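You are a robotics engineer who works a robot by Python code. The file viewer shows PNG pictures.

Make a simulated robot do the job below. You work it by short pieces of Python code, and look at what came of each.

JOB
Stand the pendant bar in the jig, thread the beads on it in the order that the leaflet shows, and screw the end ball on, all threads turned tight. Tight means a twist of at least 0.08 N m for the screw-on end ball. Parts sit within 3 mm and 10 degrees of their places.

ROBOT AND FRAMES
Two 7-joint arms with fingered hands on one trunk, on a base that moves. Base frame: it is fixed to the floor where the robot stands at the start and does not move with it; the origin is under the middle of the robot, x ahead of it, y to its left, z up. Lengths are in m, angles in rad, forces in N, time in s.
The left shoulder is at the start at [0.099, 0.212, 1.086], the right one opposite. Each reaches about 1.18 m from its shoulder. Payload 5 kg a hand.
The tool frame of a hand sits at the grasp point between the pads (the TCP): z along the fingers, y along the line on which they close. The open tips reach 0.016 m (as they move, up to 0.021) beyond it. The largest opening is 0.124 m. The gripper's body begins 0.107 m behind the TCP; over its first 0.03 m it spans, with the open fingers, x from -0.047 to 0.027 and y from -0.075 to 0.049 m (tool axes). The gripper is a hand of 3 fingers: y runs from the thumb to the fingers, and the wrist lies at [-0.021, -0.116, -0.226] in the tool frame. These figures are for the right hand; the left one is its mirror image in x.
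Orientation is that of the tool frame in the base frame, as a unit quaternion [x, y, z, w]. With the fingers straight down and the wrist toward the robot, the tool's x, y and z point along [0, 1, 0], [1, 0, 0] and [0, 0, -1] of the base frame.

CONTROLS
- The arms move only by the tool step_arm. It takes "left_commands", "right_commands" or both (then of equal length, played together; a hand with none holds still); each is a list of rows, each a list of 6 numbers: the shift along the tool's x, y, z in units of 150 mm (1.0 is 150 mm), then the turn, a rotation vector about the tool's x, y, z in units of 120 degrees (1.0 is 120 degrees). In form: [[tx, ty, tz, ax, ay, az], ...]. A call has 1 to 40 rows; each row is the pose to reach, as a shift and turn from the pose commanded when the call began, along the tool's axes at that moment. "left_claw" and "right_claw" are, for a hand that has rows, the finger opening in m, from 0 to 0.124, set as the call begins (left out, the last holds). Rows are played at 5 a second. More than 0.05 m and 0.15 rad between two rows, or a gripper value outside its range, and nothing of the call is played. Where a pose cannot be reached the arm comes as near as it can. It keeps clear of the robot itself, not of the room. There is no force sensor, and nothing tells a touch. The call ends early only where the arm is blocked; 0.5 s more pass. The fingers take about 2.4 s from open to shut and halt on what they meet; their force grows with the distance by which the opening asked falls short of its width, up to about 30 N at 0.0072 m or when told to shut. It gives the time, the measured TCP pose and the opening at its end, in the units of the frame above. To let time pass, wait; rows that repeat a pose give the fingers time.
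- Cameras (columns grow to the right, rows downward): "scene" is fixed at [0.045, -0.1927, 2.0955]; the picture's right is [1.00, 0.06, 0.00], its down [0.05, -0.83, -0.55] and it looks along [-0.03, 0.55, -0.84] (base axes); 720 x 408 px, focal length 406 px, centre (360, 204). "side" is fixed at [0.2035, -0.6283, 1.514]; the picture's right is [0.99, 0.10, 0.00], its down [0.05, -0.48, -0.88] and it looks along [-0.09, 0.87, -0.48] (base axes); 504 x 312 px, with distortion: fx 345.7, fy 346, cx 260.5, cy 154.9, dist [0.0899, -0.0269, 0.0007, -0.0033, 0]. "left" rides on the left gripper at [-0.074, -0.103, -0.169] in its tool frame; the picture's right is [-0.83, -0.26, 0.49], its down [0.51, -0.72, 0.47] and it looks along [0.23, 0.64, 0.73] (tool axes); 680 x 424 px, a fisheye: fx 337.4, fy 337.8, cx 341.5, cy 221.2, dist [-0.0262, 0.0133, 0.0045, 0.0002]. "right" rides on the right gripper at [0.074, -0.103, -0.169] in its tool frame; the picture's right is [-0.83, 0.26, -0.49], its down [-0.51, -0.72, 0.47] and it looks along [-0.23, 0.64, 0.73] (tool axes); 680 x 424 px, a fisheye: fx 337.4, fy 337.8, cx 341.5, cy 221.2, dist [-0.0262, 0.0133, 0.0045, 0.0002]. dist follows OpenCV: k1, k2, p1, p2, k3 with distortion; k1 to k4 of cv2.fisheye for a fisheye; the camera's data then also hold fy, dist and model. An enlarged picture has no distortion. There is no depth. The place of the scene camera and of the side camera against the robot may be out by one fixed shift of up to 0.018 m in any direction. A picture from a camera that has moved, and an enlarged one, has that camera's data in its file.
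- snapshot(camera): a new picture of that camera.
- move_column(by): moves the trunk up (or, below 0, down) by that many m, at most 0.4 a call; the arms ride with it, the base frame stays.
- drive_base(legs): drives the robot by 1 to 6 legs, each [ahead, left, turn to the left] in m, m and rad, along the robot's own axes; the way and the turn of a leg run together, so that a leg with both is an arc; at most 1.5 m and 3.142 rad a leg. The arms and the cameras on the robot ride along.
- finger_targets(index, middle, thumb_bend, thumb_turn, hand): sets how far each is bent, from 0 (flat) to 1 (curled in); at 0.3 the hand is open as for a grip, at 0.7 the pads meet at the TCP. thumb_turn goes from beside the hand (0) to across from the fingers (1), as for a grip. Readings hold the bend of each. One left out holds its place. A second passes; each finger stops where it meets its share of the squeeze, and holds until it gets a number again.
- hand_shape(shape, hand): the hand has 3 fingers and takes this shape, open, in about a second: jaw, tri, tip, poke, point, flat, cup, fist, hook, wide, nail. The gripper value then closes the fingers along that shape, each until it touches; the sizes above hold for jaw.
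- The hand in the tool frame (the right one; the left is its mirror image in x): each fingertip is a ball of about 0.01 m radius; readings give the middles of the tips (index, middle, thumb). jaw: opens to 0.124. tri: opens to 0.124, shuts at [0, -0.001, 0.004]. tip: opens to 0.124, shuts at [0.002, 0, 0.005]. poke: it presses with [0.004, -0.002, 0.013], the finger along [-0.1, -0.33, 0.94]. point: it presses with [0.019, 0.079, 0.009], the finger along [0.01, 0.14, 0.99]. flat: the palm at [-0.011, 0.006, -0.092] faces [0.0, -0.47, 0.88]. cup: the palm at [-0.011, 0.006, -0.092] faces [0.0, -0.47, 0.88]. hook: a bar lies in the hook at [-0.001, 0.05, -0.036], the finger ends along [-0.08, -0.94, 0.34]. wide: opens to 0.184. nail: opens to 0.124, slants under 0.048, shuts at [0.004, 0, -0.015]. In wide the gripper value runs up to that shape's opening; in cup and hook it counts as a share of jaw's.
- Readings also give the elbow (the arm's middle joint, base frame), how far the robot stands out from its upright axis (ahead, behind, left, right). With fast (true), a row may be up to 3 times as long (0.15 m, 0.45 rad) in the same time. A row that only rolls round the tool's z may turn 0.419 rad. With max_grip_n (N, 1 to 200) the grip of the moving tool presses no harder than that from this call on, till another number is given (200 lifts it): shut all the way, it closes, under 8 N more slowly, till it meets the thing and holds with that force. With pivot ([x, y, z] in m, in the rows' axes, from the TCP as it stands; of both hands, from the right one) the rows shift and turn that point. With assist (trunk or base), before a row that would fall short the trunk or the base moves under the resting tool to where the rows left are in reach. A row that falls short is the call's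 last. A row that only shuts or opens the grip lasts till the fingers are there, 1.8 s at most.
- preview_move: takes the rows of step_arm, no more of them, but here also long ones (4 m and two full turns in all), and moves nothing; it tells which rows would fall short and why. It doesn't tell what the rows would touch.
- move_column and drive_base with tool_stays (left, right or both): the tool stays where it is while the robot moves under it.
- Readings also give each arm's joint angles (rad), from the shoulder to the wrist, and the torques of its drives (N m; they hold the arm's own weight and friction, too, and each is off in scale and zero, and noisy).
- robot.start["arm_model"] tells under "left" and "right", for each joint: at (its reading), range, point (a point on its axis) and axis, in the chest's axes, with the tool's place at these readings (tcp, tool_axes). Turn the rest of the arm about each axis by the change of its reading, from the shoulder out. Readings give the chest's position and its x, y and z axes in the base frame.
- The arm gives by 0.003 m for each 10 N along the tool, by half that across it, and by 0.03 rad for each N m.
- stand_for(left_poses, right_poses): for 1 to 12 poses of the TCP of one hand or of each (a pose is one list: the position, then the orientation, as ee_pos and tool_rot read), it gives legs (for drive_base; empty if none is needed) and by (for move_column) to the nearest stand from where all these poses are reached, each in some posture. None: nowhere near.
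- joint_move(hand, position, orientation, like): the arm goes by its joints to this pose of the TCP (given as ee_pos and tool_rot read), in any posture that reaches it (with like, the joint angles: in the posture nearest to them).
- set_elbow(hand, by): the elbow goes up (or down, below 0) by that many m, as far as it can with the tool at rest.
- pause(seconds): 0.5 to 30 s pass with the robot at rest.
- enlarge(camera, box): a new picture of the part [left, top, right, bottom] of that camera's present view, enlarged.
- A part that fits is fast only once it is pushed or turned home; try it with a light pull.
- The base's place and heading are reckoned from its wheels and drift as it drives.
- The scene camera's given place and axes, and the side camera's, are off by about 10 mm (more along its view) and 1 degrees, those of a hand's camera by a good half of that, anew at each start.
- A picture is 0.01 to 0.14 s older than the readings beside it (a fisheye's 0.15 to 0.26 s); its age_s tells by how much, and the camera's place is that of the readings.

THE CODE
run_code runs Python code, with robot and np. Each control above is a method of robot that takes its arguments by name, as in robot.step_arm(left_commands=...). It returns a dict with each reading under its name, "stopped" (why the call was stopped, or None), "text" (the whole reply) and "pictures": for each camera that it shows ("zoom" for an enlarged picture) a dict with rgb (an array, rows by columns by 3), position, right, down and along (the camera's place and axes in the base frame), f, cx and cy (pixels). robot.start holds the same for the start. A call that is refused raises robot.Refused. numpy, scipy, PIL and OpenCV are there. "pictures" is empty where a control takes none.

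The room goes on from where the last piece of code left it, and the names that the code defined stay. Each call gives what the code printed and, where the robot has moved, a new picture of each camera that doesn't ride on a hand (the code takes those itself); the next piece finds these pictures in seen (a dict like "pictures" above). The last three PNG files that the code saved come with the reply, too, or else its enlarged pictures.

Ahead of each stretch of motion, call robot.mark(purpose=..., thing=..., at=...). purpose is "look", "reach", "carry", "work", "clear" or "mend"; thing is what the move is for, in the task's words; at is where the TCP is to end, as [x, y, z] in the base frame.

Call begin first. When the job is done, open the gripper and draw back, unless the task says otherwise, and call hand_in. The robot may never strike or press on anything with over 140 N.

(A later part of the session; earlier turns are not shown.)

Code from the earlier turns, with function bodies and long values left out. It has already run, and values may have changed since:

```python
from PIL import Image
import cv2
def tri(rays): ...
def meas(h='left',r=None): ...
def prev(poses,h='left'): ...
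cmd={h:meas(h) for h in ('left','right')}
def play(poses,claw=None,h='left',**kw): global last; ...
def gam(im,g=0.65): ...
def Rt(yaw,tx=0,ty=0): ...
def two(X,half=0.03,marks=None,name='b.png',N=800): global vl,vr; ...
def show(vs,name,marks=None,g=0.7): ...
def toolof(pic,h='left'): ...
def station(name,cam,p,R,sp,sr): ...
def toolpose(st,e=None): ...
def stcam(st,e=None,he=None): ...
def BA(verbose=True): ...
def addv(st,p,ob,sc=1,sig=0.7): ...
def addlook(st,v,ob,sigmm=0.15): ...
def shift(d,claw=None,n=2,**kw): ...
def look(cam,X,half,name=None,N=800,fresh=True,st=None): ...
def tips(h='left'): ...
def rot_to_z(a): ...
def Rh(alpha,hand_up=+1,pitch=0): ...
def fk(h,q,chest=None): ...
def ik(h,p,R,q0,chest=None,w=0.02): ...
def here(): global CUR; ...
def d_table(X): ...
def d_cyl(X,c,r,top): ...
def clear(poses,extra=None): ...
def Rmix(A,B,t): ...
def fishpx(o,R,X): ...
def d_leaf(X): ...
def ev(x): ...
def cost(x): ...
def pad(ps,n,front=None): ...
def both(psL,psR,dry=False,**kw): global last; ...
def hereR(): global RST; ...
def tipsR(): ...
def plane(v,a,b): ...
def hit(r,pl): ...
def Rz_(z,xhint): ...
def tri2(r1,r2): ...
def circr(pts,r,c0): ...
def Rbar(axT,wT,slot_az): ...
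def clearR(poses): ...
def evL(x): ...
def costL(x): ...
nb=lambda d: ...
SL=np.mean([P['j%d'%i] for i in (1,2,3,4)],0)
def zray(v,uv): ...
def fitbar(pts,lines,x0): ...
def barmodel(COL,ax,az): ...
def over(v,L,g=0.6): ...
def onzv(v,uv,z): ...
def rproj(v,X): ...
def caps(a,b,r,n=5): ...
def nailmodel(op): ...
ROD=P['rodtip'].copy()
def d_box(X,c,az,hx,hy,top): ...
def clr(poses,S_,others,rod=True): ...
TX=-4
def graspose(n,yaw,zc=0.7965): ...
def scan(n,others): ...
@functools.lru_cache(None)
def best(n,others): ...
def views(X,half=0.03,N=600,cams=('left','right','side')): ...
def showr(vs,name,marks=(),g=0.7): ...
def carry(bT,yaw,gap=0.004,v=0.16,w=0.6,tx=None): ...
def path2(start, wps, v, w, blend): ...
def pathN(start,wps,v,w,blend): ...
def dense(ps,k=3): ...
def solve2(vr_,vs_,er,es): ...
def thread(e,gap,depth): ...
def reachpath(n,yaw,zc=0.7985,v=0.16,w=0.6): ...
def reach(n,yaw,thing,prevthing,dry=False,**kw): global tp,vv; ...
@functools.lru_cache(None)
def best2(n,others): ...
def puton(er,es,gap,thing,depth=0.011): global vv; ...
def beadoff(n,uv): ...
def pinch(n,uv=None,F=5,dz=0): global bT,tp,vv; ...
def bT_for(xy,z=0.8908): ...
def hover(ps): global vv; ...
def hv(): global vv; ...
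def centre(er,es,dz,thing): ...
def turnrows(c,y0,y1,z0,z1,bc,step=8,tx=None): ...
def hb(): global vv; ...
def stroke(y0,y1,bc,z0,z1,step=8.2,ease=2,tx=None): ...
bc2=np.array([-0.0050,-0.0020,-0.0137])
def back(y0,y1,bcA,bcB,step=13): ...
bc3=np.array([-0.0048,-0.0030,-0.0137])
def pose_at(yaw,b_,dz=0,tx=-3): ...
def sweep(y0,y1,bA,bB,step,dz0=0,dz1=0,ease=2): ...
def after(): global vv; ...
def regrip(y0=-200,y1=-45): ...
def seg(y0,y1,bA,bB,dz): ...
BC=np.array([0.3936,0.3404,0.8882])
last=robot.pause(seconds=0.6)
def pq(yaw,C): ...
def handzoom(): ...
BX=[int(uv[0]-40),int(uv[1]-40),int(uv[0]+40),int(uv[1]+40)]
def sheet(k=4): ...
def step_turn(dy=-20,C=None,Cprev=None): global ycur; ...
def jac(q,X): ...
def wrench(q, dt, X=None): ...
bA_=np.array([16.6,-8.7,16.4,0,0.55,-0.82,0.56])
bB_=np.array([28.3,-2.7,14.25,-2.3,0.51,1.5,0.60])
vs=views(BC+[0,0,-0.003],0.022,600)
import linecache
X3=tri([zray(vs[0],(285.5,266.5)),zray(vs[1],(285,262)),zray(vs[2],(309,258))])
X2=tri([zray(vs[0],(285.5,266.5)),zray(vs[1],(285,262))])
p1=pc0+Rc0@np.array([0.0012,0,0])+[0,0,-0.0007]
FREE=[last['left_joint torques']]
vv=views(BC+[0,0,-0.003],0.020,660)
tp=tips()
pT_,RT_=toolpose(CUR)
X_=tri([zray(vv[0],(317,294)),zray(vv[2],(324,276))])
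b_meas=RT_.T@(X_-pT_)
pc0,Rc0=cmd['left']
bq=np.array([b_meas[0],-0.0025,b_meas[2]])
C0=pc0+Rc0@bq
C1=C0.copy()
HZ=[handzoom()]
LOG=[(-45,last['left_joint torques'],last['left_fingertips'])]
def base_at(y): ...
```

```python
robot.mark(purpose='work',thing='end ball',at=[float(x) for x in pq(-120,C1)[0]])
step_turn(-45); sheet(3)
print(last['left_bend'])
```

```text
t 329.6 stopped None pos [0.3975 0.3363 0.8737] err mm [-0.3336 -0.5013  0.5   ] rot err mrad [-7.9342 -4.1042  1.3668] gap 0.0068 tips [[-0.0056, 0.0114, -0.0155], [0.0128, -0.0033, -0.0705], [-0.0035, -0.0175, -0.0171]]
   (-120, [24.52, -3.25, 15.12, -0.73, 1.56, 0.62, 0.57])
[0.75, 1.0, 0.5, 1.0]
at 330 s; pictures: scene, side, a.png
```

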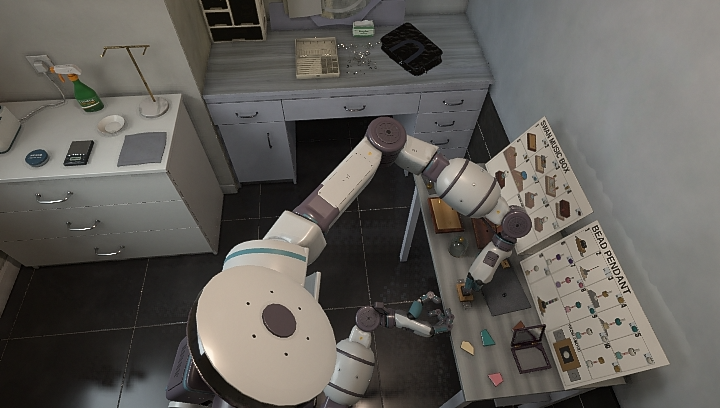

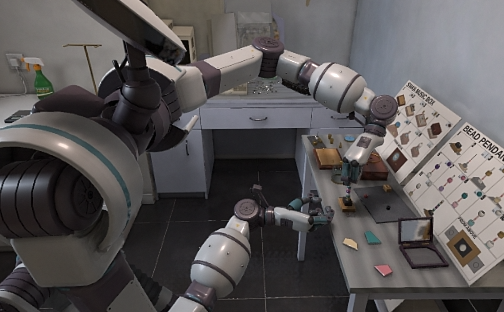

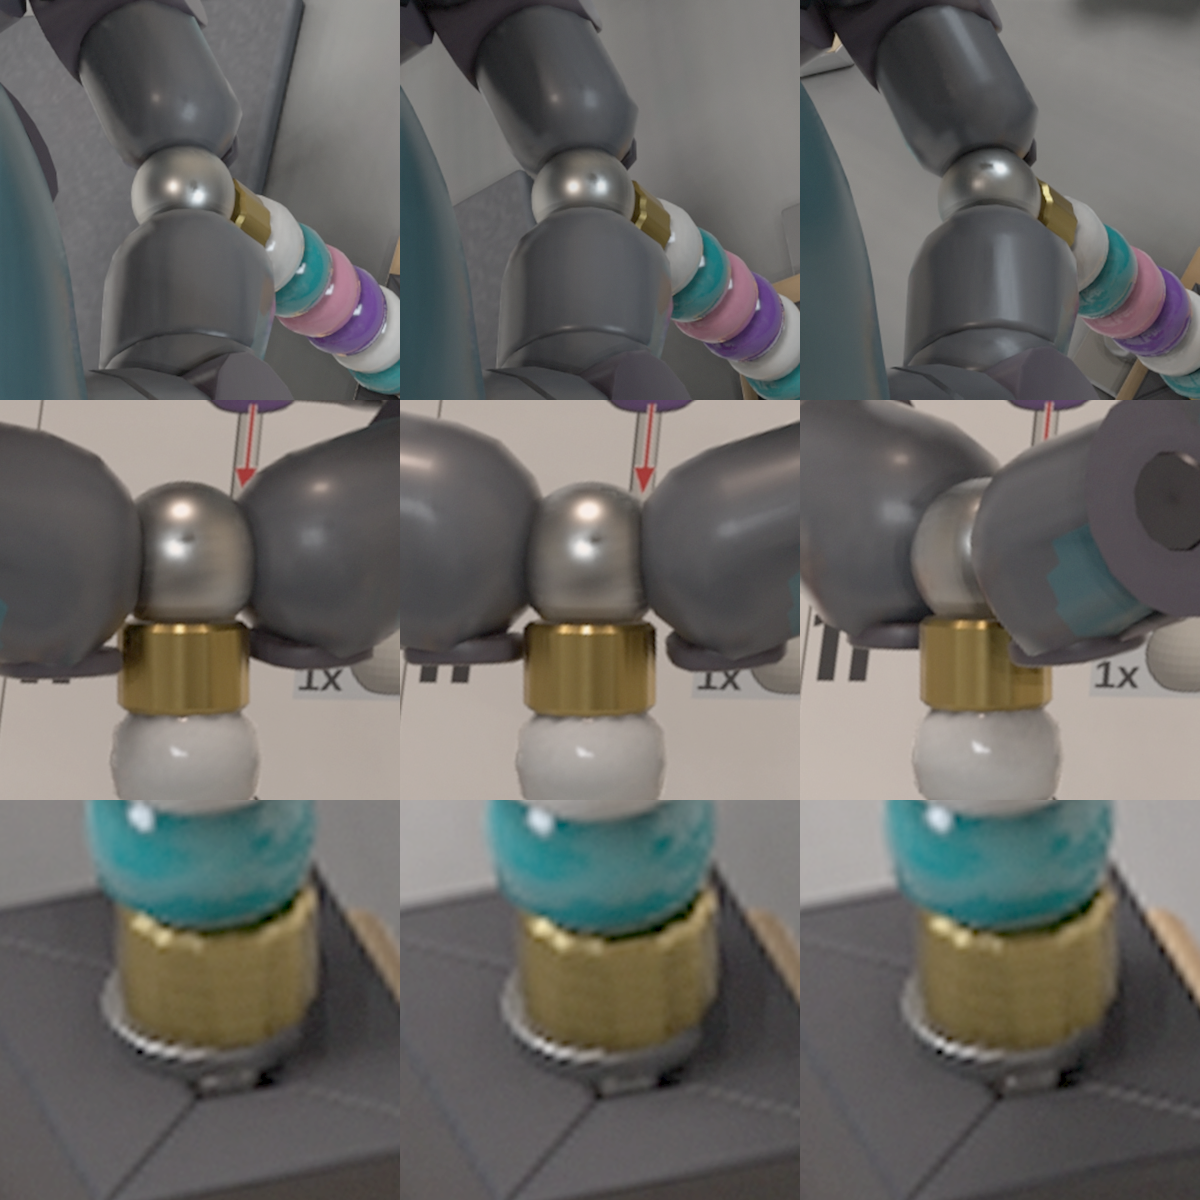

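```python
print(HZ[0].shape,BX)
def edge(im,r0,r1,c0,c1):
    g=cv2.GaussianBlur(cv2.cvtColor(gam(im,0.55),cv2.COLOR_RGB2GRAY).astype(float),(0,0),1.5)
    o=[]
    for r in range(r0,r1,4):
        d=np.abs(np.gradient(g[r,c0:c1])); k=int(np.argmax(d)); 
        lo,hi=max(0,k-3),min(len(d),k+4); o.append(c0+(d[lo:hi]*np.arange(lo,hi)).sum()/d[lo:hi].sum())
    return np.round(np.median(o),1)
def fing(im):
    s=im.shape[0]/400
    f=lambda *a: edge(im,*[int(x*s) for x in a])
    return f(300,340,92,125), f(84,96,78,108)
for h in HZ: print(fing(h))
Image.fromarray(np.hstack([gam(h,0.55) for h in HZ[-3:]])).save('a.png')
d=np.dstack([cv2.cvtColor(gam(h,0.55),cv2.COLOR_RGB2GRAY) for h in (HZ[0],HZ[-1],HZ[-1])]); Image.fromarray(cv2.resize(d,(1000,1000))).save('b.png')
```

```text
(680, 680, 3) [294, 239, 374, 319]
(np.float64(172.5), np.float64(143.3))
(np.float64(167.0), np.float64(134.3))
(np.float64(179.9), np.float64(133.7))
at 330 s; pictures: b.png
```

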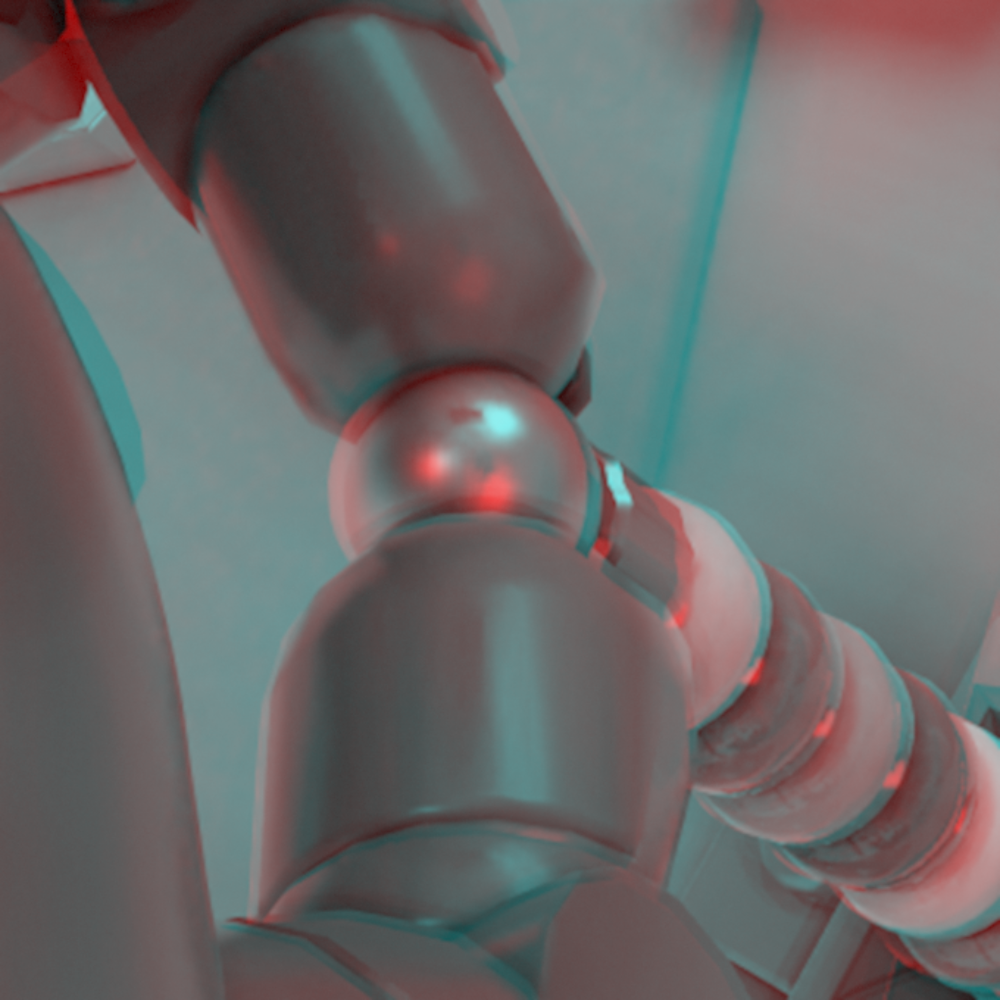

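```python
robot.mark(purpose='work',thing='end ball',at=[float(x) for x in pq(-145,C1)[0]])
for k in range(2):
    step_turn(-12); print('   bend px',fing(HZ[-1]))
sheet(3)
```

```text
t 330.7 stopped None pos [0.3933 0.3356 0.8752] err mm [-3.2676 -0.7261  2.    ] rot err mrad [-3.0071  0.0803  0.3394] gap 0.0068 tips [[-0.0056, 0.0114, -0.0155], [0.0128, -0.0033, -0.0705], [-0.0044, -0.0171, -0.0176]]
   (-132, [24.78, -2.71, 15.21, -1.09, 1.61, 0.85, 0.63])
   bend px (np.float64(186.9), np.float64(133.6))
t 332.0 stopped None pos [0.3948 0.3341 0.8753] err mm [-0.4304 -2.0244  2.1   ] rot err mrad [-3.3188  1.94   -2.6599] gap 0.0002 tips [[-0.0076, 0.0044, -0.0176], [0.0128, -0.0033, -0.0705], [-0.003, -0.0097, -0.0191]]
   (-144, [25.93, -1.42, 13.23, -2.79, 0.05, 1.29, 0.66])
   bend px (np.float64(163.5), np.float64(144.9))
at 332 s; pictures: scene, side, a.png
```

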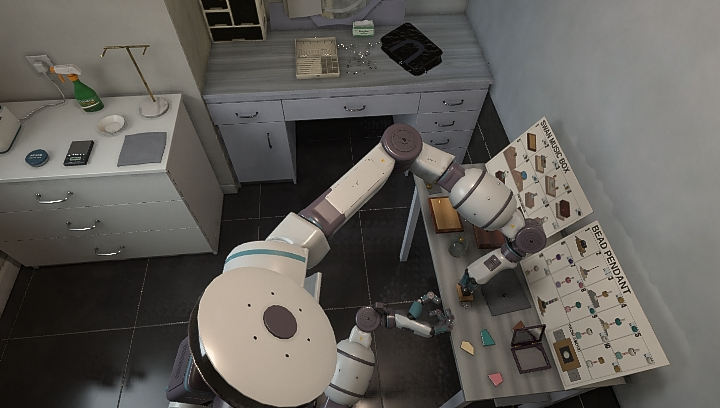

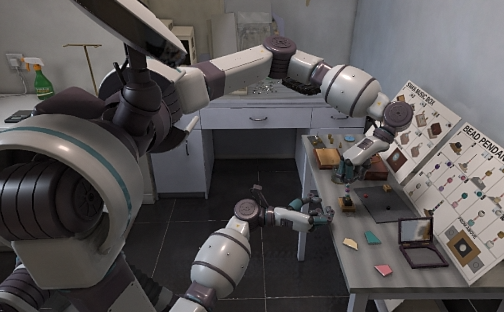

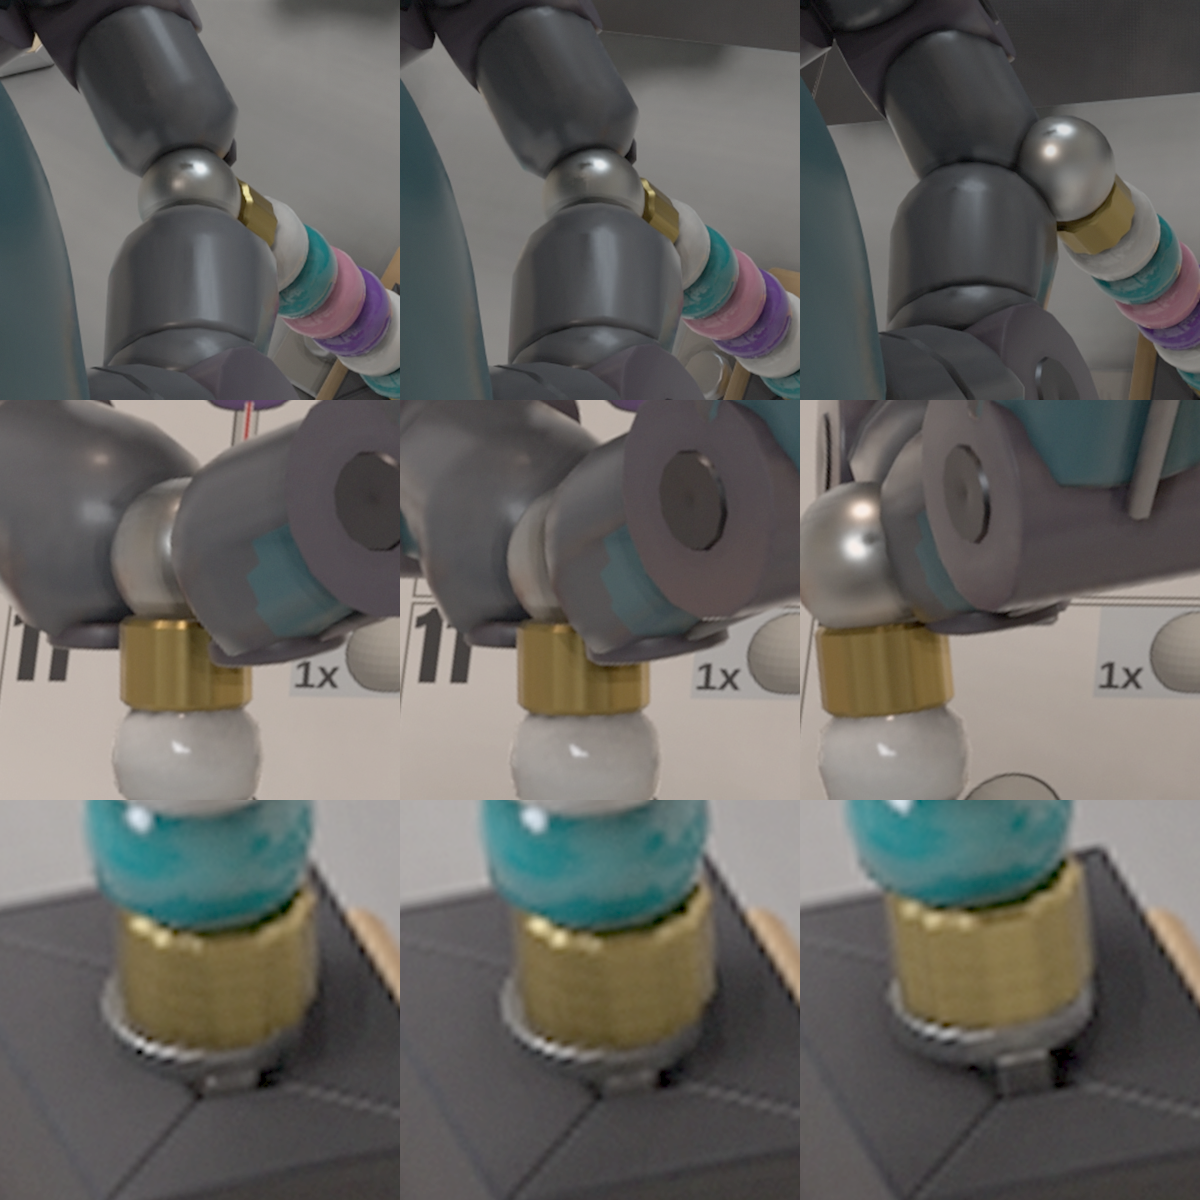

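```python
pc0,Rc0=cmd['left']
robot.mark(purpose='mend',thing='end ball',at=[float(x) for x in pc0])
play([(pc0,Rc0)]*6,claw=0.028); print(last['left_joint torques'],last['left_bend'])
here()
vv=views(BC+[0,0,-0.002],0.024,660); tp=tips(); showr(vv,'a.png',[BC,tp[0],tp[2]])
showr(views(ROD+[0,0,-0.035],0.055,700,('right','side')),'b.png',[ROD])
```

```text
t 334.1 stopped None pos [0.393  0.3351 0.8748] err mm [-2.2304 -1.0244  1.6   ] rot err mrad [-3.2886  2.0031 -0.8798] gap 0.0282 tips [[-0.0042, 0.0243, -0.0137], [0.0123, -0.0039, -0.0573], [-0.0035, -0.0252, -0.0159]]
[26.35, -2.59, 15.21, -1.25, 1.39, 0.98, 0.53] [0.71, 0.93, 0.5, 1.0]
L93 tool at [0.3929 0.3353 0.8744] read-cmd [-2.7162 -1.1464  2.124 ]
at 334 s; pictures: scene, side, a.png, b.png
```

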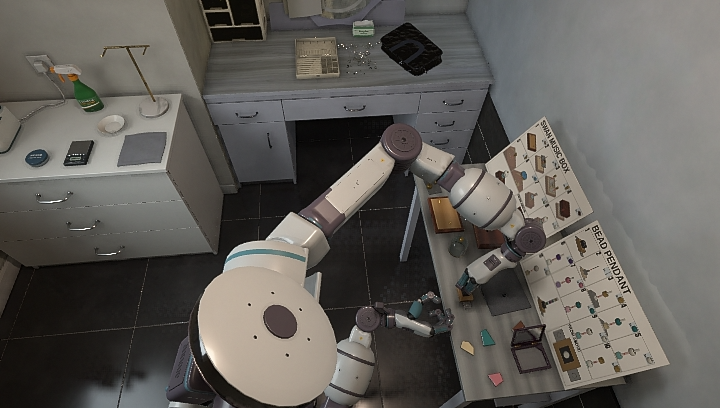

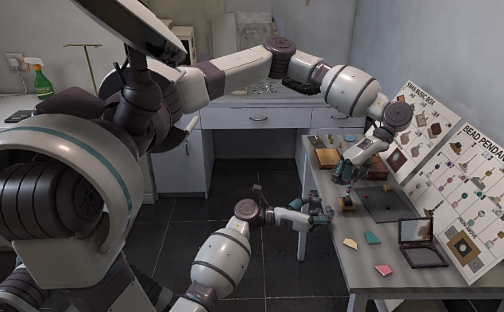

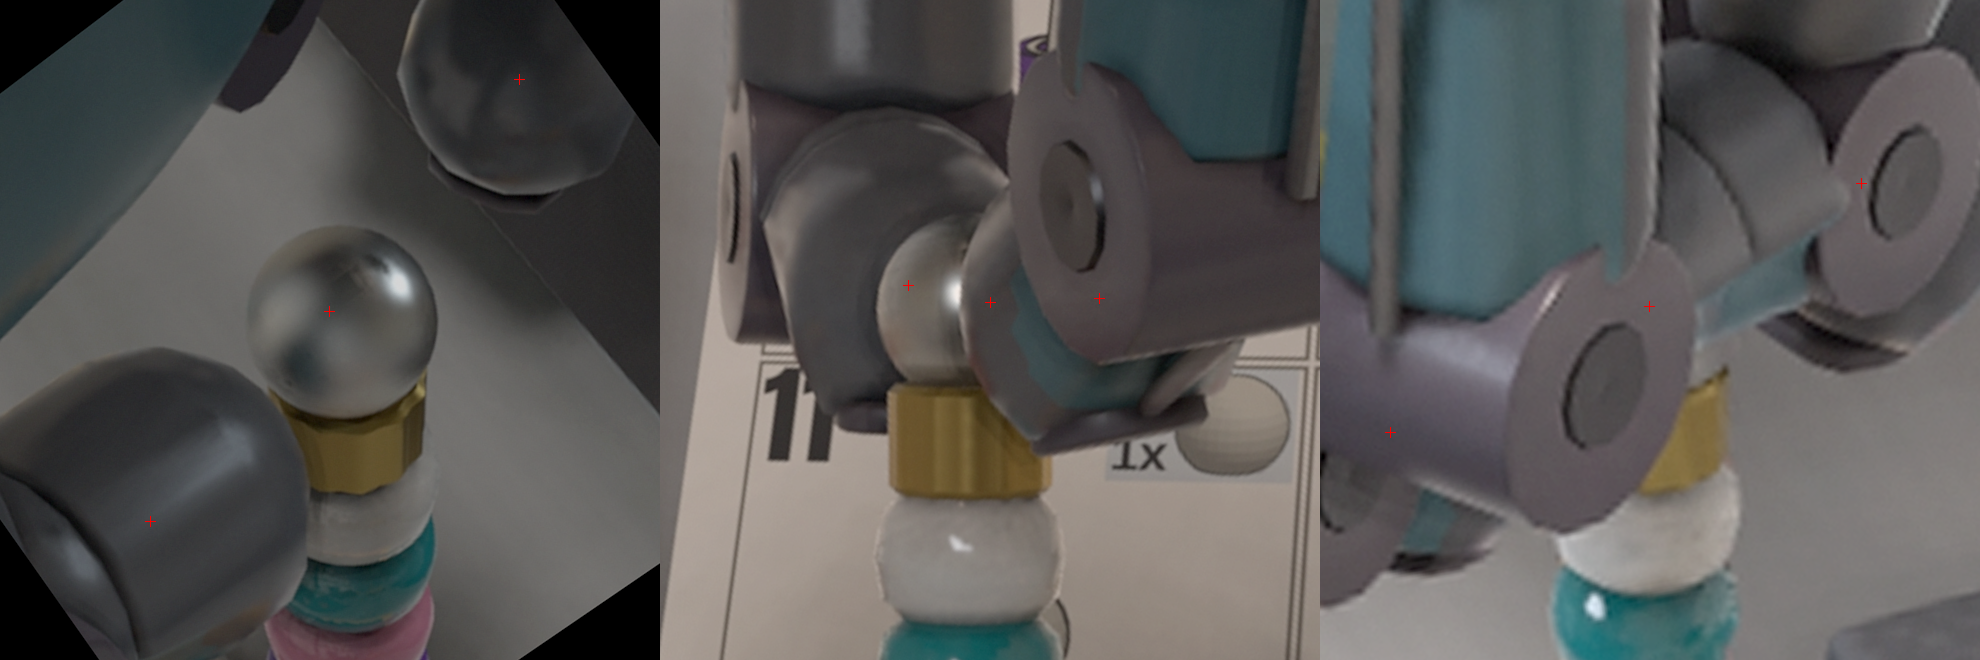

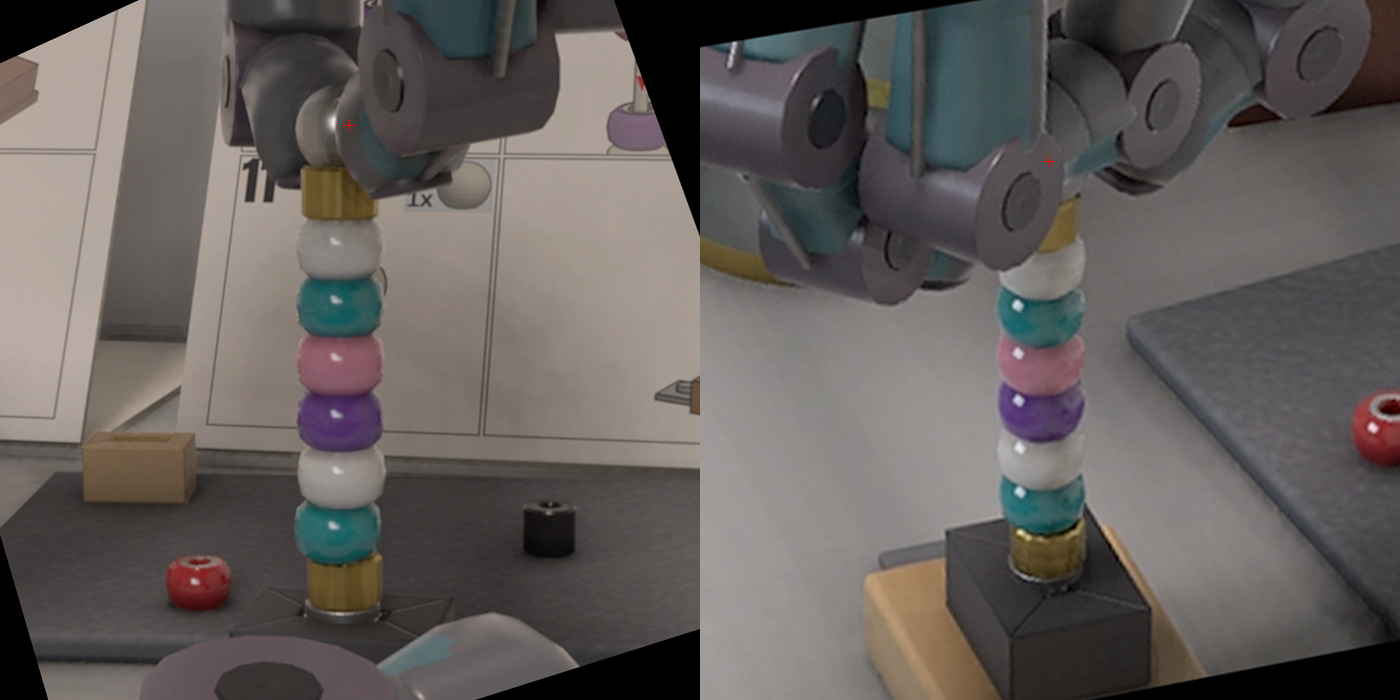

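```python
pT_,RT_=toolpose(CUR)
X_=tri([zray(vv[0],(342,321)),zray(vv[1],(309,303))]); print(X_,RT_.T@(X_-pT_)*1000)
for z in (0.8875,0.888,0.8885): Y=onzv(vv[0],(342,321),z); print(z,Y,RT_.T@(Y-pT_)*1000)
q=np.array(last['left_joint angles']); print(q)
print(jac(q,X_).round(3))
fr=np.array(last['left_joint torques'])
print('squirt',wrench(q,np.array(LOG[-1][1])-fr))
# ball in the tool frame from the hand camera alone (size gives the range)
def ballfit(v,guess,r0):
    g=cv2.GaussianBlur(cv2.cvtColor(gam(v['rgb'],0.6),cv2.COLOR_RGB2GRAY).astype(float),(0,0),1.2)
    from scipy.ndimage import map_coordinates as mc
    P=[]
    for a in np.radians(np.arange(-200,21,5)):
        rr=np.arange(r0-12,r0+12,0.5); s=mc(g,[guess[1]+rr*np.sin(a),guess[0]+rr*np.cos(a)],order=1); k=np.argmax(np.abs(np.gradient(s))); P.append([guess[0]+rr[k]*np.cos(a),guess[1]+rr[k]*np.sin(a)])
    P=np.array(P)
    from scipy.optimize import least_squares
    s=least_squares(lambda x:np.hypot(*(P-x[:2]).T)-x[2],[*guess,r0],loss='cauchy',f_scale=0.7); return s.x
print(ballfit(vv[0],(342,321),95)); print(ballfit(vs[0],(285.5,266.5),95),ballfit(vs[1],(285,262),92))
print(vv[0].keys())
```

```text
[0.3931 0.3417 0.8882] [ -5.0321  -2.9602 -14.0901]
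0.8875 [0.3929 0.341  0.8875] [ -4.5581  -2.3827 -13.31  ]
0.888 [0.3931 0.3414 0.888 ] [ -4.7896  -2.7231 -13.8371]
0.8885 [0.3932 0.3418 0.8885] [ -5.021   -3.0635 -14.3642]
[ 2.295  0.974 -2.002  1.559 -0.81   1.599  1.093]
[[ 0.287 -0.001  0.556 -0.004 -1.     0.   ]
 [-0.128  0.499 -0.023 -0.172  0.001  0.985]
 [ 0.25  -0.214  0.387 -0.557 -0.825 -0.097]
 [-0.311 -0.308 -0.016 -0.183  0.236 -0.954]
 [-0.087 -0.199  0.104 -0.816  0.504  0.281]
 [-0.186  0.125  0.077  0.271  0.764 -0.586]
 [-0.039  0.018  0.018  0.533  0.388  0.752]]
squirt (array([ 0.823,  5.347, -1.867,  0.103]), array([0.285, 0.259, 0.403, 0.041]), array([-1.1,  2.2,  0.9, -1.2,  0.6,  0. , -0.4]))
[341.1707 320.8411  95.9122]
[284.5215 266.5791  95.7243] [284.6932 264.0529  94.0977]
dict_keys(['rgb', 'position', 'right', 'down', 'along', 'f', 'cx', 'cy', 'z', 'H', 'cam', 'mmpx', 'st'])
at 334 s; pictures: none, as the robot has not moved
```

```python
R45=Rt(-45,TX); pG=np.array([0.4004,0.3430,0.8739])+R45@np.array([0.0005,0,0])+[0,0,-0.0009]
bG=np.array([-0.0036,-0.0020,-0.0150]); CG=pG+R45@bG
pc0,Rc0=cmd['left']; Cn=pc0+Rc0@bG
n_=11; w_=np.ones(n_); w_[0]=w_[-1]=1/4; w_[1]=w_[-2]=2/3; u_=np.cumsum(w_)/w_.sum()
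ps=[]
for t in u_:
    Rr=Rt(-144+99*t,TX); ps.append((Cn+(CG-Cn)*t-Rr@bG,Rr))
t=prev(ps)['text']; print(len(ps),t.split('\n')[0],(CG-Cn)*1000)
if 'every row' in t:
    robot.mark(purpose='reach',thing='end ball',at=[float(x) for x in pG])
    play(ps+[ps[-1]]*3,fast=True); print(last['left_joint torques']); FREE.append(last['left_joint torques'])
    pT_,RT_=here()
    vv=views(BC+[0,0,-0.003],0.022,600); tp=tips(); showr(vv,'a.png',[BC,tp[0],tp[2]])
    f0=ballfit(vv[0],(290,266),95); f1=ballfit(vv[1],(285,262),93); print(f0,f1)
    X_=tri([zray(vv[0],f0[:2]),zray(vv[1],f1[:2])]); print(X_,RT_.T@(X_-pT_)*1000)
    Y=onzv(vv[0],f0[:2],0.8881); print(Y,RT_.T@(Y-pT_)*1000)
```

```text
11 every row is in reach [ 0.4823  2.134  -0.2   ]
t 339.5 stopped None pos [0.3994 0.3424 0.873 ] err mm [-1.3536 -0.9536  0.    ] rot err mrad [ 0.1684  0.8051 -0.606 ] gap 0.0283 tips [[-0.0042, 0.0243, -0.0137], [0.0123, -0.0039, -0.0573], [-0.0035, -0.0252, -0.0159]]
[18.88, -8.23, 19.63, -0.01, 0.58, -1.11, 0.61]
L94 tool at [0.3988 0.3428 0.8732] read-cmd [-1.849  -0.5912  0.0228]
[281.1555 275.3812  96.0216] [285.6811 258.7799  91.7558]
[0.3938 0.3417 0.8881] [ -4.3658  -1.7083 -15.1387]
[0.3938 0.3418 0.8881] [ -4.3275  -1.7948 -15.0967]
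at 339 s; pictures: scene, side, a.png
```

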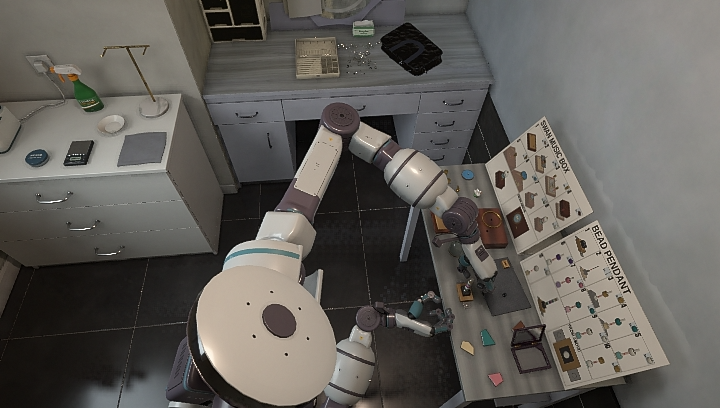

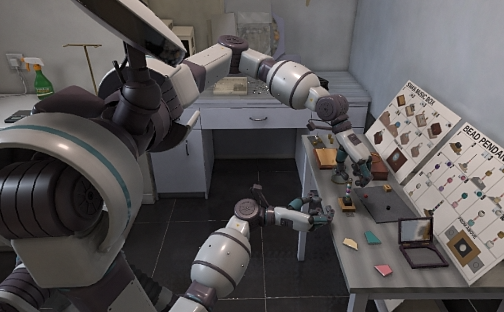

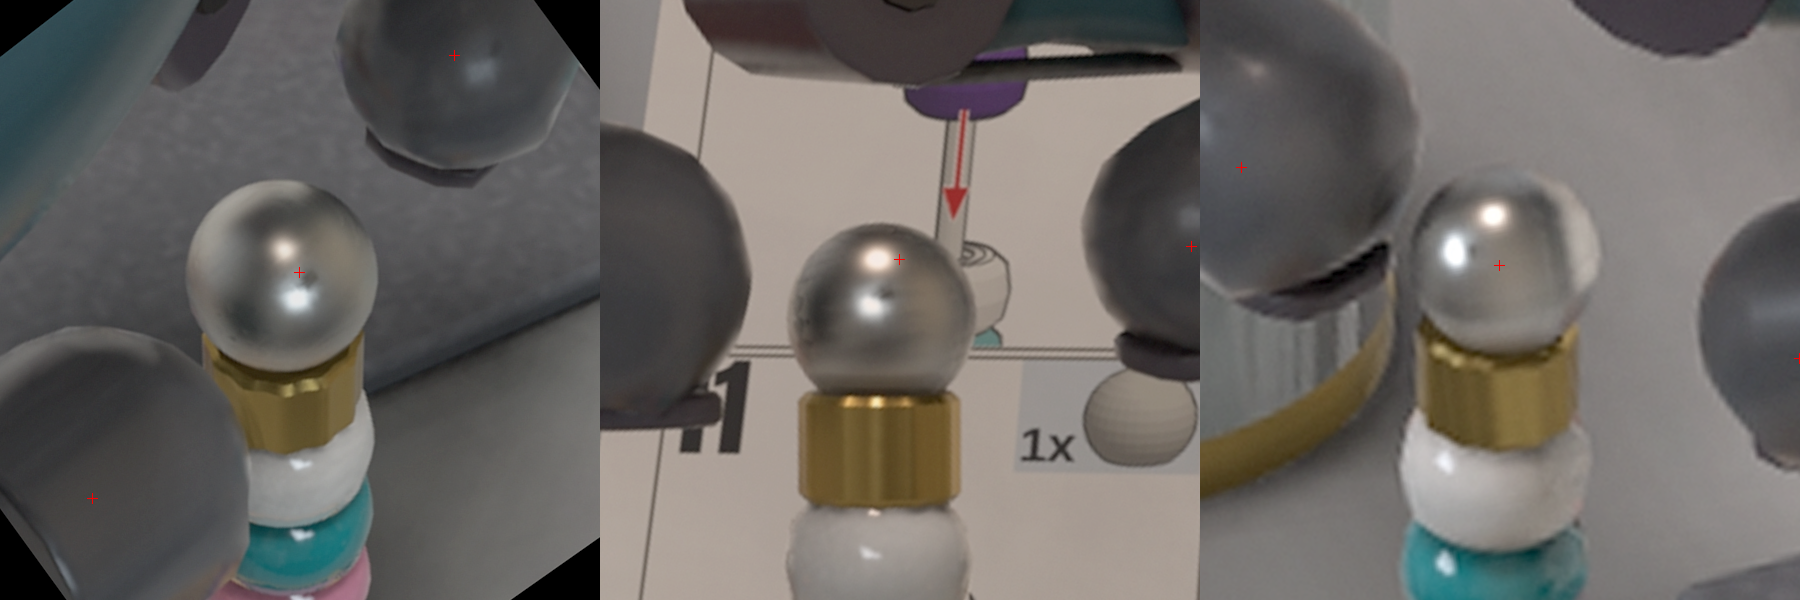

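```python
pT_,RT_=here()
vv=views(BC+[0,0,-0.003],0.022,600); tp=tips(); showr(vv,'a.png',[BC,tp[0],tp[2]])
f0=ballfit(vv[0],(282,275),95); f1=ballfit(vv[1],(285,262),93); print(f0,f1)
X_=tri([zray(vv[0],f0[:2]),zray(vv[1],f1[:2])]); print(X_,RT_.T@(X_-pT_)*1000)
Y=onzv(vv[0],f0[:2],0.8881); print(Y,RT_.T@(Y-pT_)*1000)
```

```text
L95 tool at [0.3988 0.3428 0.8732] read-cmd [-1.849  -0.5912  0.0228]
[281.0329 275.331   95.9922] [285.4868 259.8927  92.0669]
[0.3939 0.3417 0.8881] [ -4.3173  -1.6836 -15.0623]
[0.3938 0.3418 0.8881] [ -4.3174  -1.7952 -15.0968]
at 339 s; pictures: a.png
```

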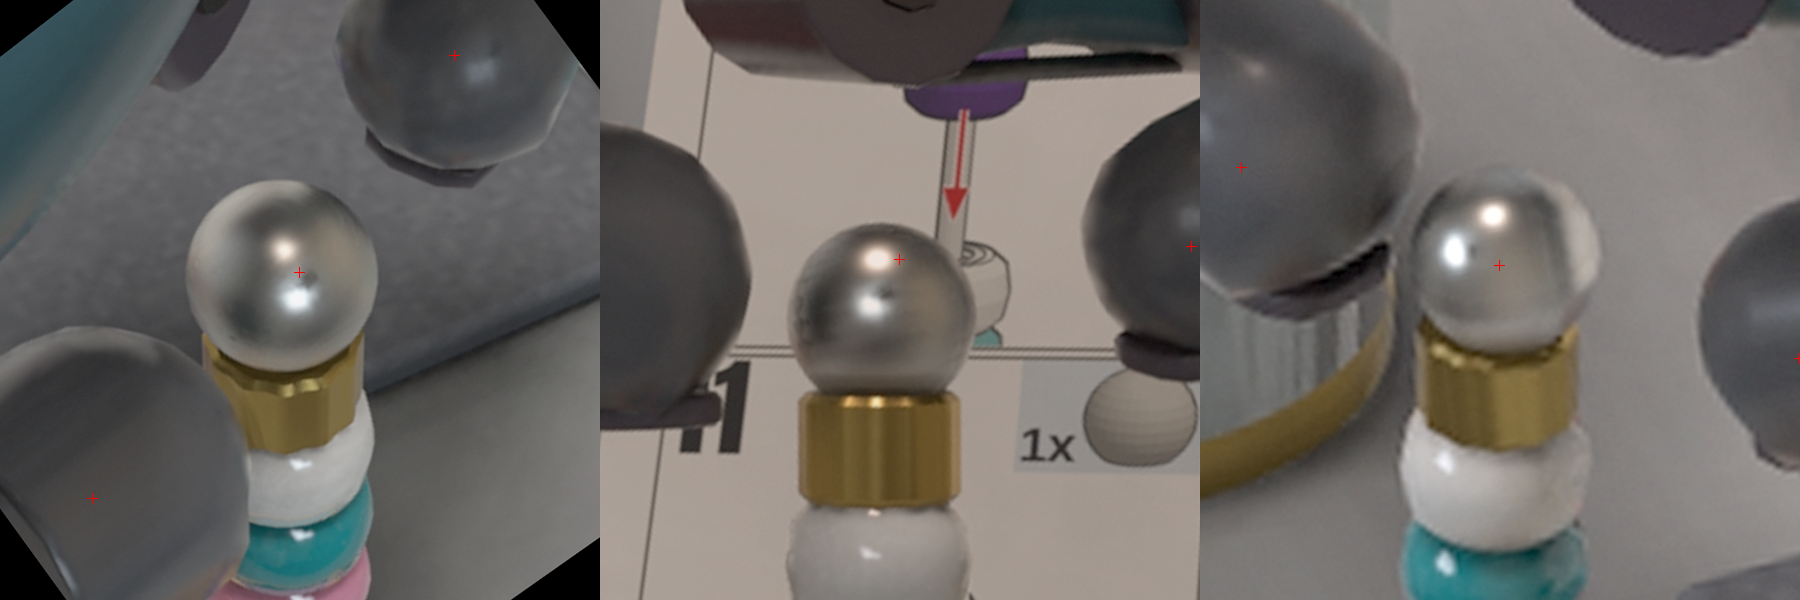

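```python
last=robot.pause(seconds=0.8); print((meas()[0]-cmd['left'][0])*1000,last['left_joint torques'],last['chest position']); FREE[-1]=last['left_joint torques']
pT_,RT_=here()
vv=views(BC+[0,0,-0.003],0.022,600); tp=tips(); showr(vv,'a.png',[BC,tp[0],tp[2]])
f0=ballfit(vv[0],(282,270),95); f1=ballfit(vv[1],(285,262),93); print(f0,f1)
X_=tri([zray(vv[0],f0[:2]),zray(vv[1],f1[:2])]); print(X_,RT_.T@(X_-pT_)*1000)
Y=onzv(vv[0],f0[:2],0.8881); print(Y,RT_.T@(Y-pT_)*1000)
```

```text
[-0.3536 -0.7536  0.2   ] [16.2, -7.19, 15.72, 0.23, 0.5, -0.72, 0.55] [-0.1809, 0.0009, 1.1842]
L96 tool at [0.3992 0.3429 0.8731] read-cmd [-1.0546 -0.3624 -0.0868]
[283.5385 281.7616  95.8952] [283.2669 260.8673  94.1153]
[0.3932 0.3417 0.888 ] [ -5.1344  -2.2787 -15.1178]
[0.3931 0.3417 0.8881] [ -5.1531  -2.422  -15.1963]
at 340 s; pictures: scene, side, a.png
```

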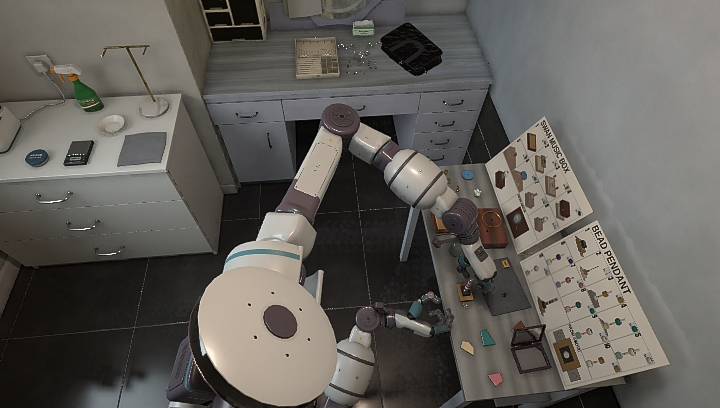

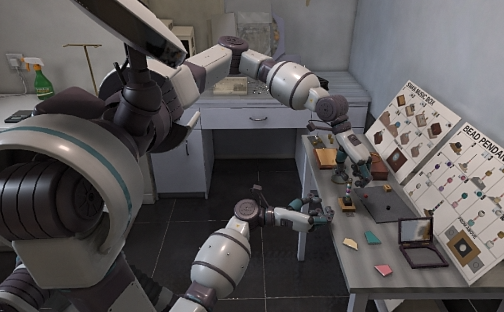

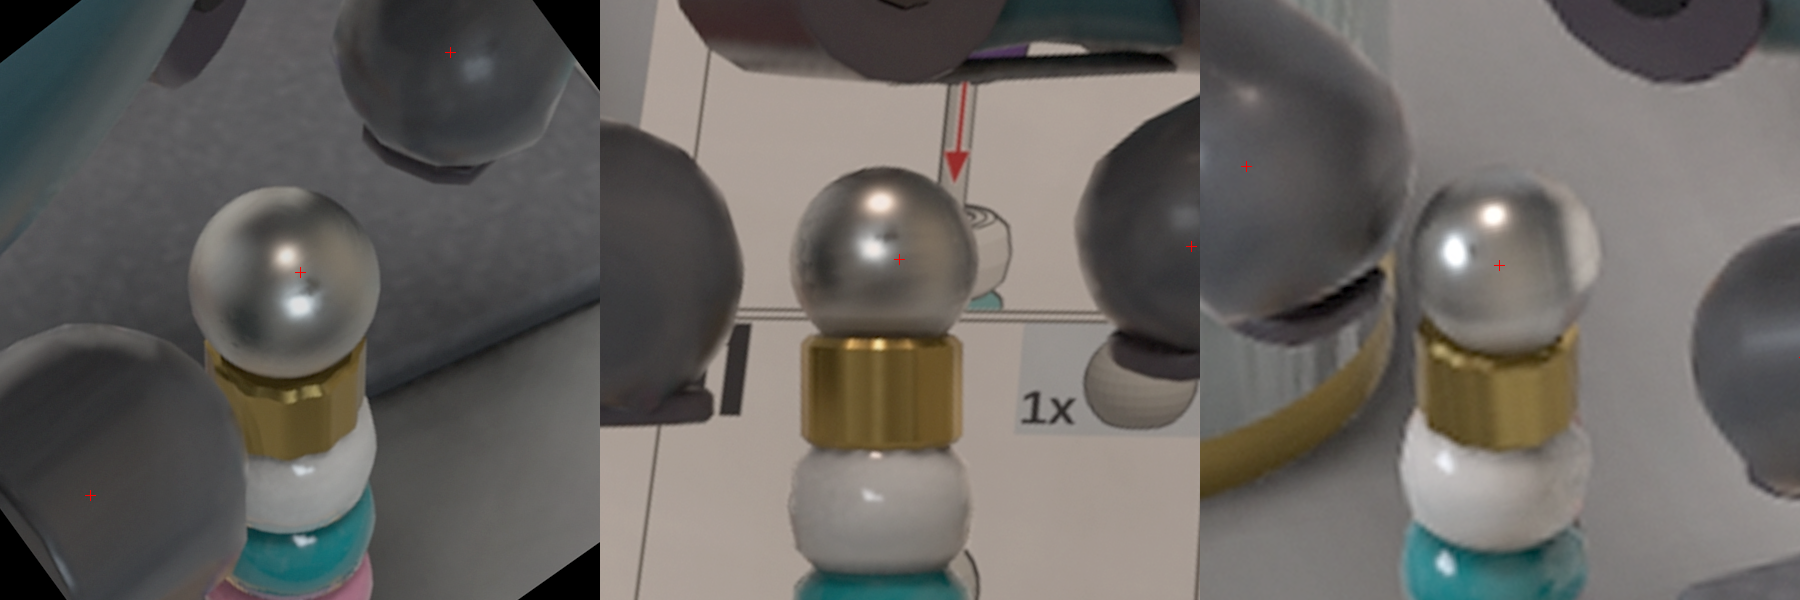

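```python
pc0,Rc0=cmd['left']
p1=pc0+Rc0@np.array([-0.0010,0,0])+[0,0,-0.0005]
robot.mark(purpose='reach',thing='end ball',at=[float(x) for x in p1])
play([(p1,Rc0)]*3); print(last['left_joint torques']); FREE.append(last['left_joint torques'])
pT_,RT_=here()
vv=views(BC+[0,0,-0.003],0.022,600); tp=tips(); showr(vv,'a.png',[BC,tp[0],tp[2]])
f0=ballfit(vv[0],(283,277),95); f1=ballfit(vv[1],(285,262),93); print(f0,f1)
X_=tri([zray(vv[0],f0[:2]),zray(vv[1],f1[:2])]); print(X_,RT_.T@(X_-pT_)*1000)
Image.fromarray(gam(handzoom(),0.6)).save('b.png')
```

```text
t 340.9 stopped None pos [0.3991 0.344  0.8731] err mm [-0.9464  1.3536  0.6   ] rot err mrad [ 0.1684  0.8051 -0.606 ] gap 0.0283 tips [[-0.0042, 0.0243, -0.0137], [0.0123, -0.0039, -0.0573], [-0.0035, -0.0252, -0.0159]]
[16.34, -6.72, 16.57, 0.14, 0.6, -0.75, 0.54]
L97 tool at [0.3983 0.3429 0.8728] read-cmd [-1.526   1.041   0.3403]
[283.4897 279.704   95.9151] [285.8358 252.7957  94.104 ]
[0.3931 0.3416 0.8886] [ -4.6392  -1.6072 -15.8821]
at 341 s; pictures: scene, side, a.png, b.png
```

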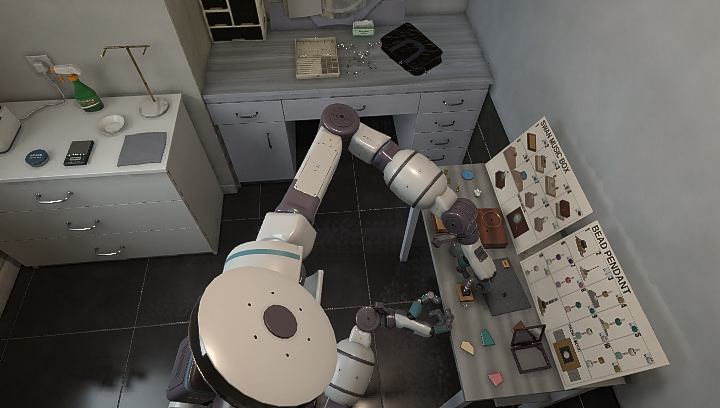

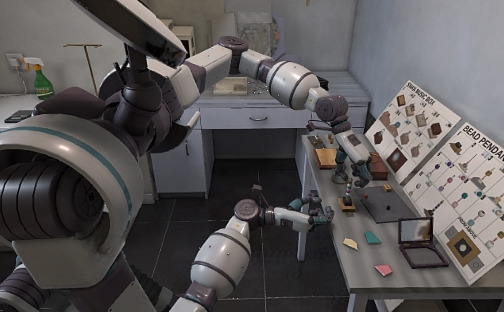

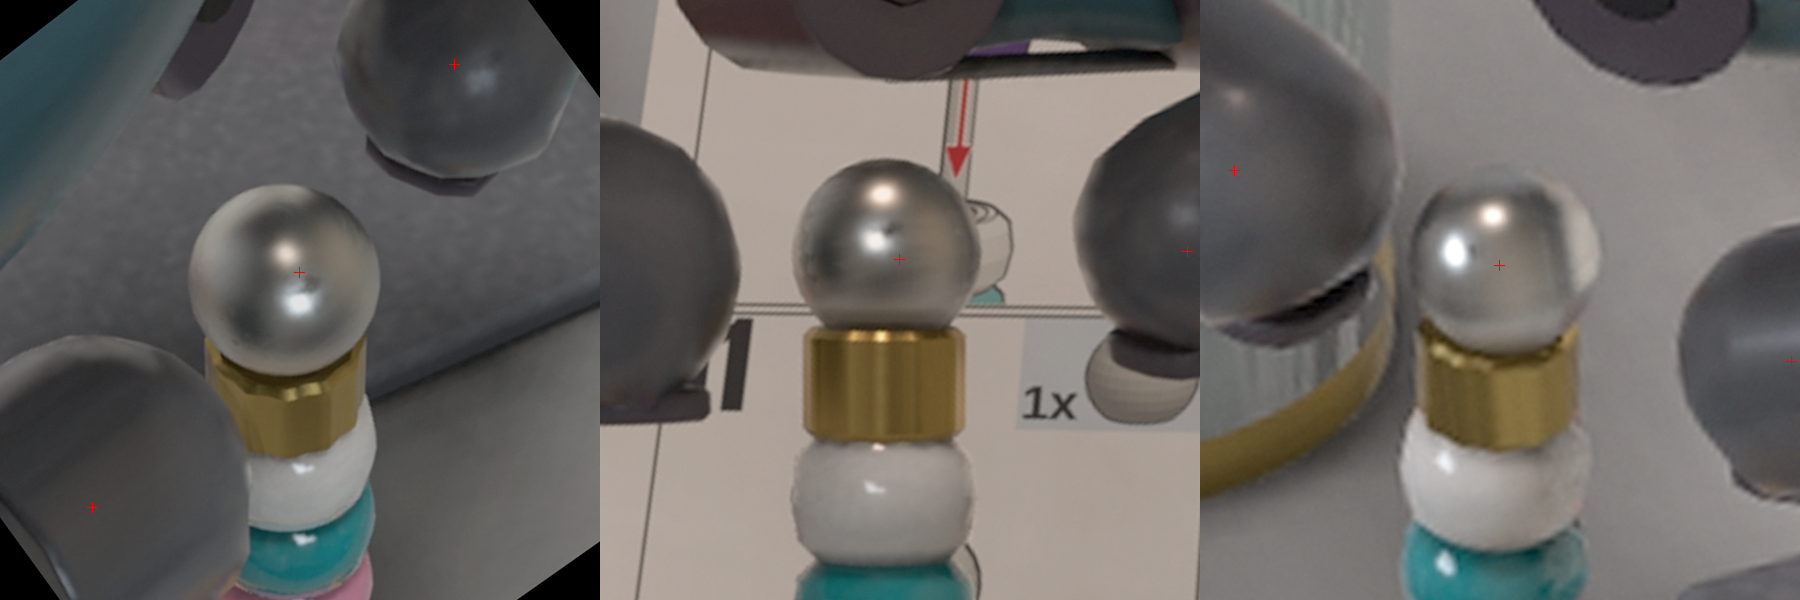

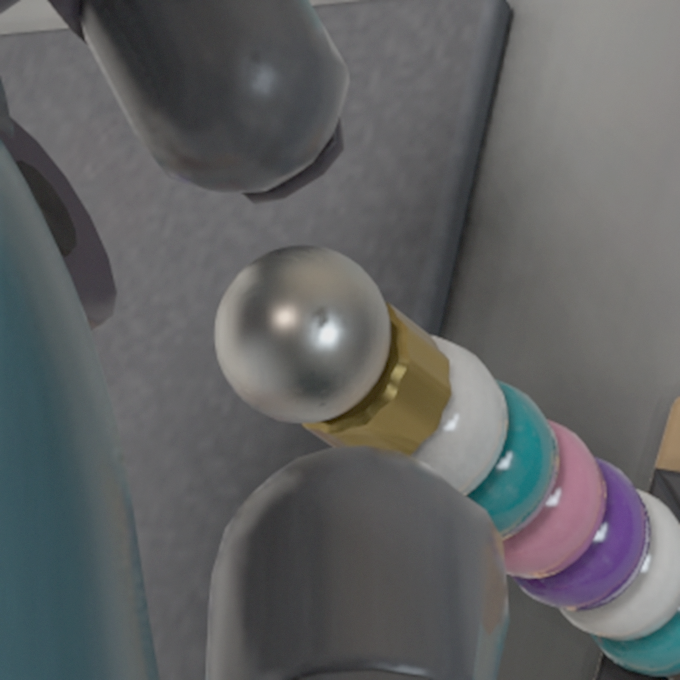

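```python
robot.mark(purpose='work',thing='end ball',at=[float(x) for x in cmd['left'][0]])
play([cmd['left']]*4,claw=0.0,max_grip_n=24); print(last['left_joint torques'],last['left_bend'])
here()
vv=views(BC+[0,0,-0.002],0.020,660); tp=tips(); showr(vv,'a.png',[tp[0],tp[2]])
Image.fromarray(np.hstack([cv2.resize(gam(handzoom(),0.55),(600,600))]+[gam(v['rgb'],0.55) for v in views(SL+[0,0,0.002],0.014,600,('right','side'))])).save('b.png')
print(wrench(np.array(last['left_joint angles']),np.array(last['left_joint torques'])-np.mean(FREE,0)))
```

```text
t 343.2 stopped None pos [0.3989 0.342  0.8766] err mm [-1.1464 -0.6464  4.1   ] rot err mrad [-1.6791  0.0398 -0.6327] gap 0.0042 tips [[-0.0072, 0.0073, -0.0159], [0.0121, -0.0046, -0.0682], [-0.0039, -0.0127, -0.0184]]
[13.55, -6.83, 11.46, 0.6, 0.45, 0.15, 0.43] [0.76, 0.99, 0.5, 1.0]
L98 tool at [0.3986 0.3423 0.8746] read-cmd [-0.9604 -0.1402  3.9825]
(array([-1.2  , -0.423, -6.164, -0.06 ]), array([0.371, 0.412, 0.599, 0.05 ]), array([-2.5, -0.4,  3.2,  0.3, -0.5,  0.3,  0.2]))
at 343 s; pictures: scene, side, a.png, b.png
```

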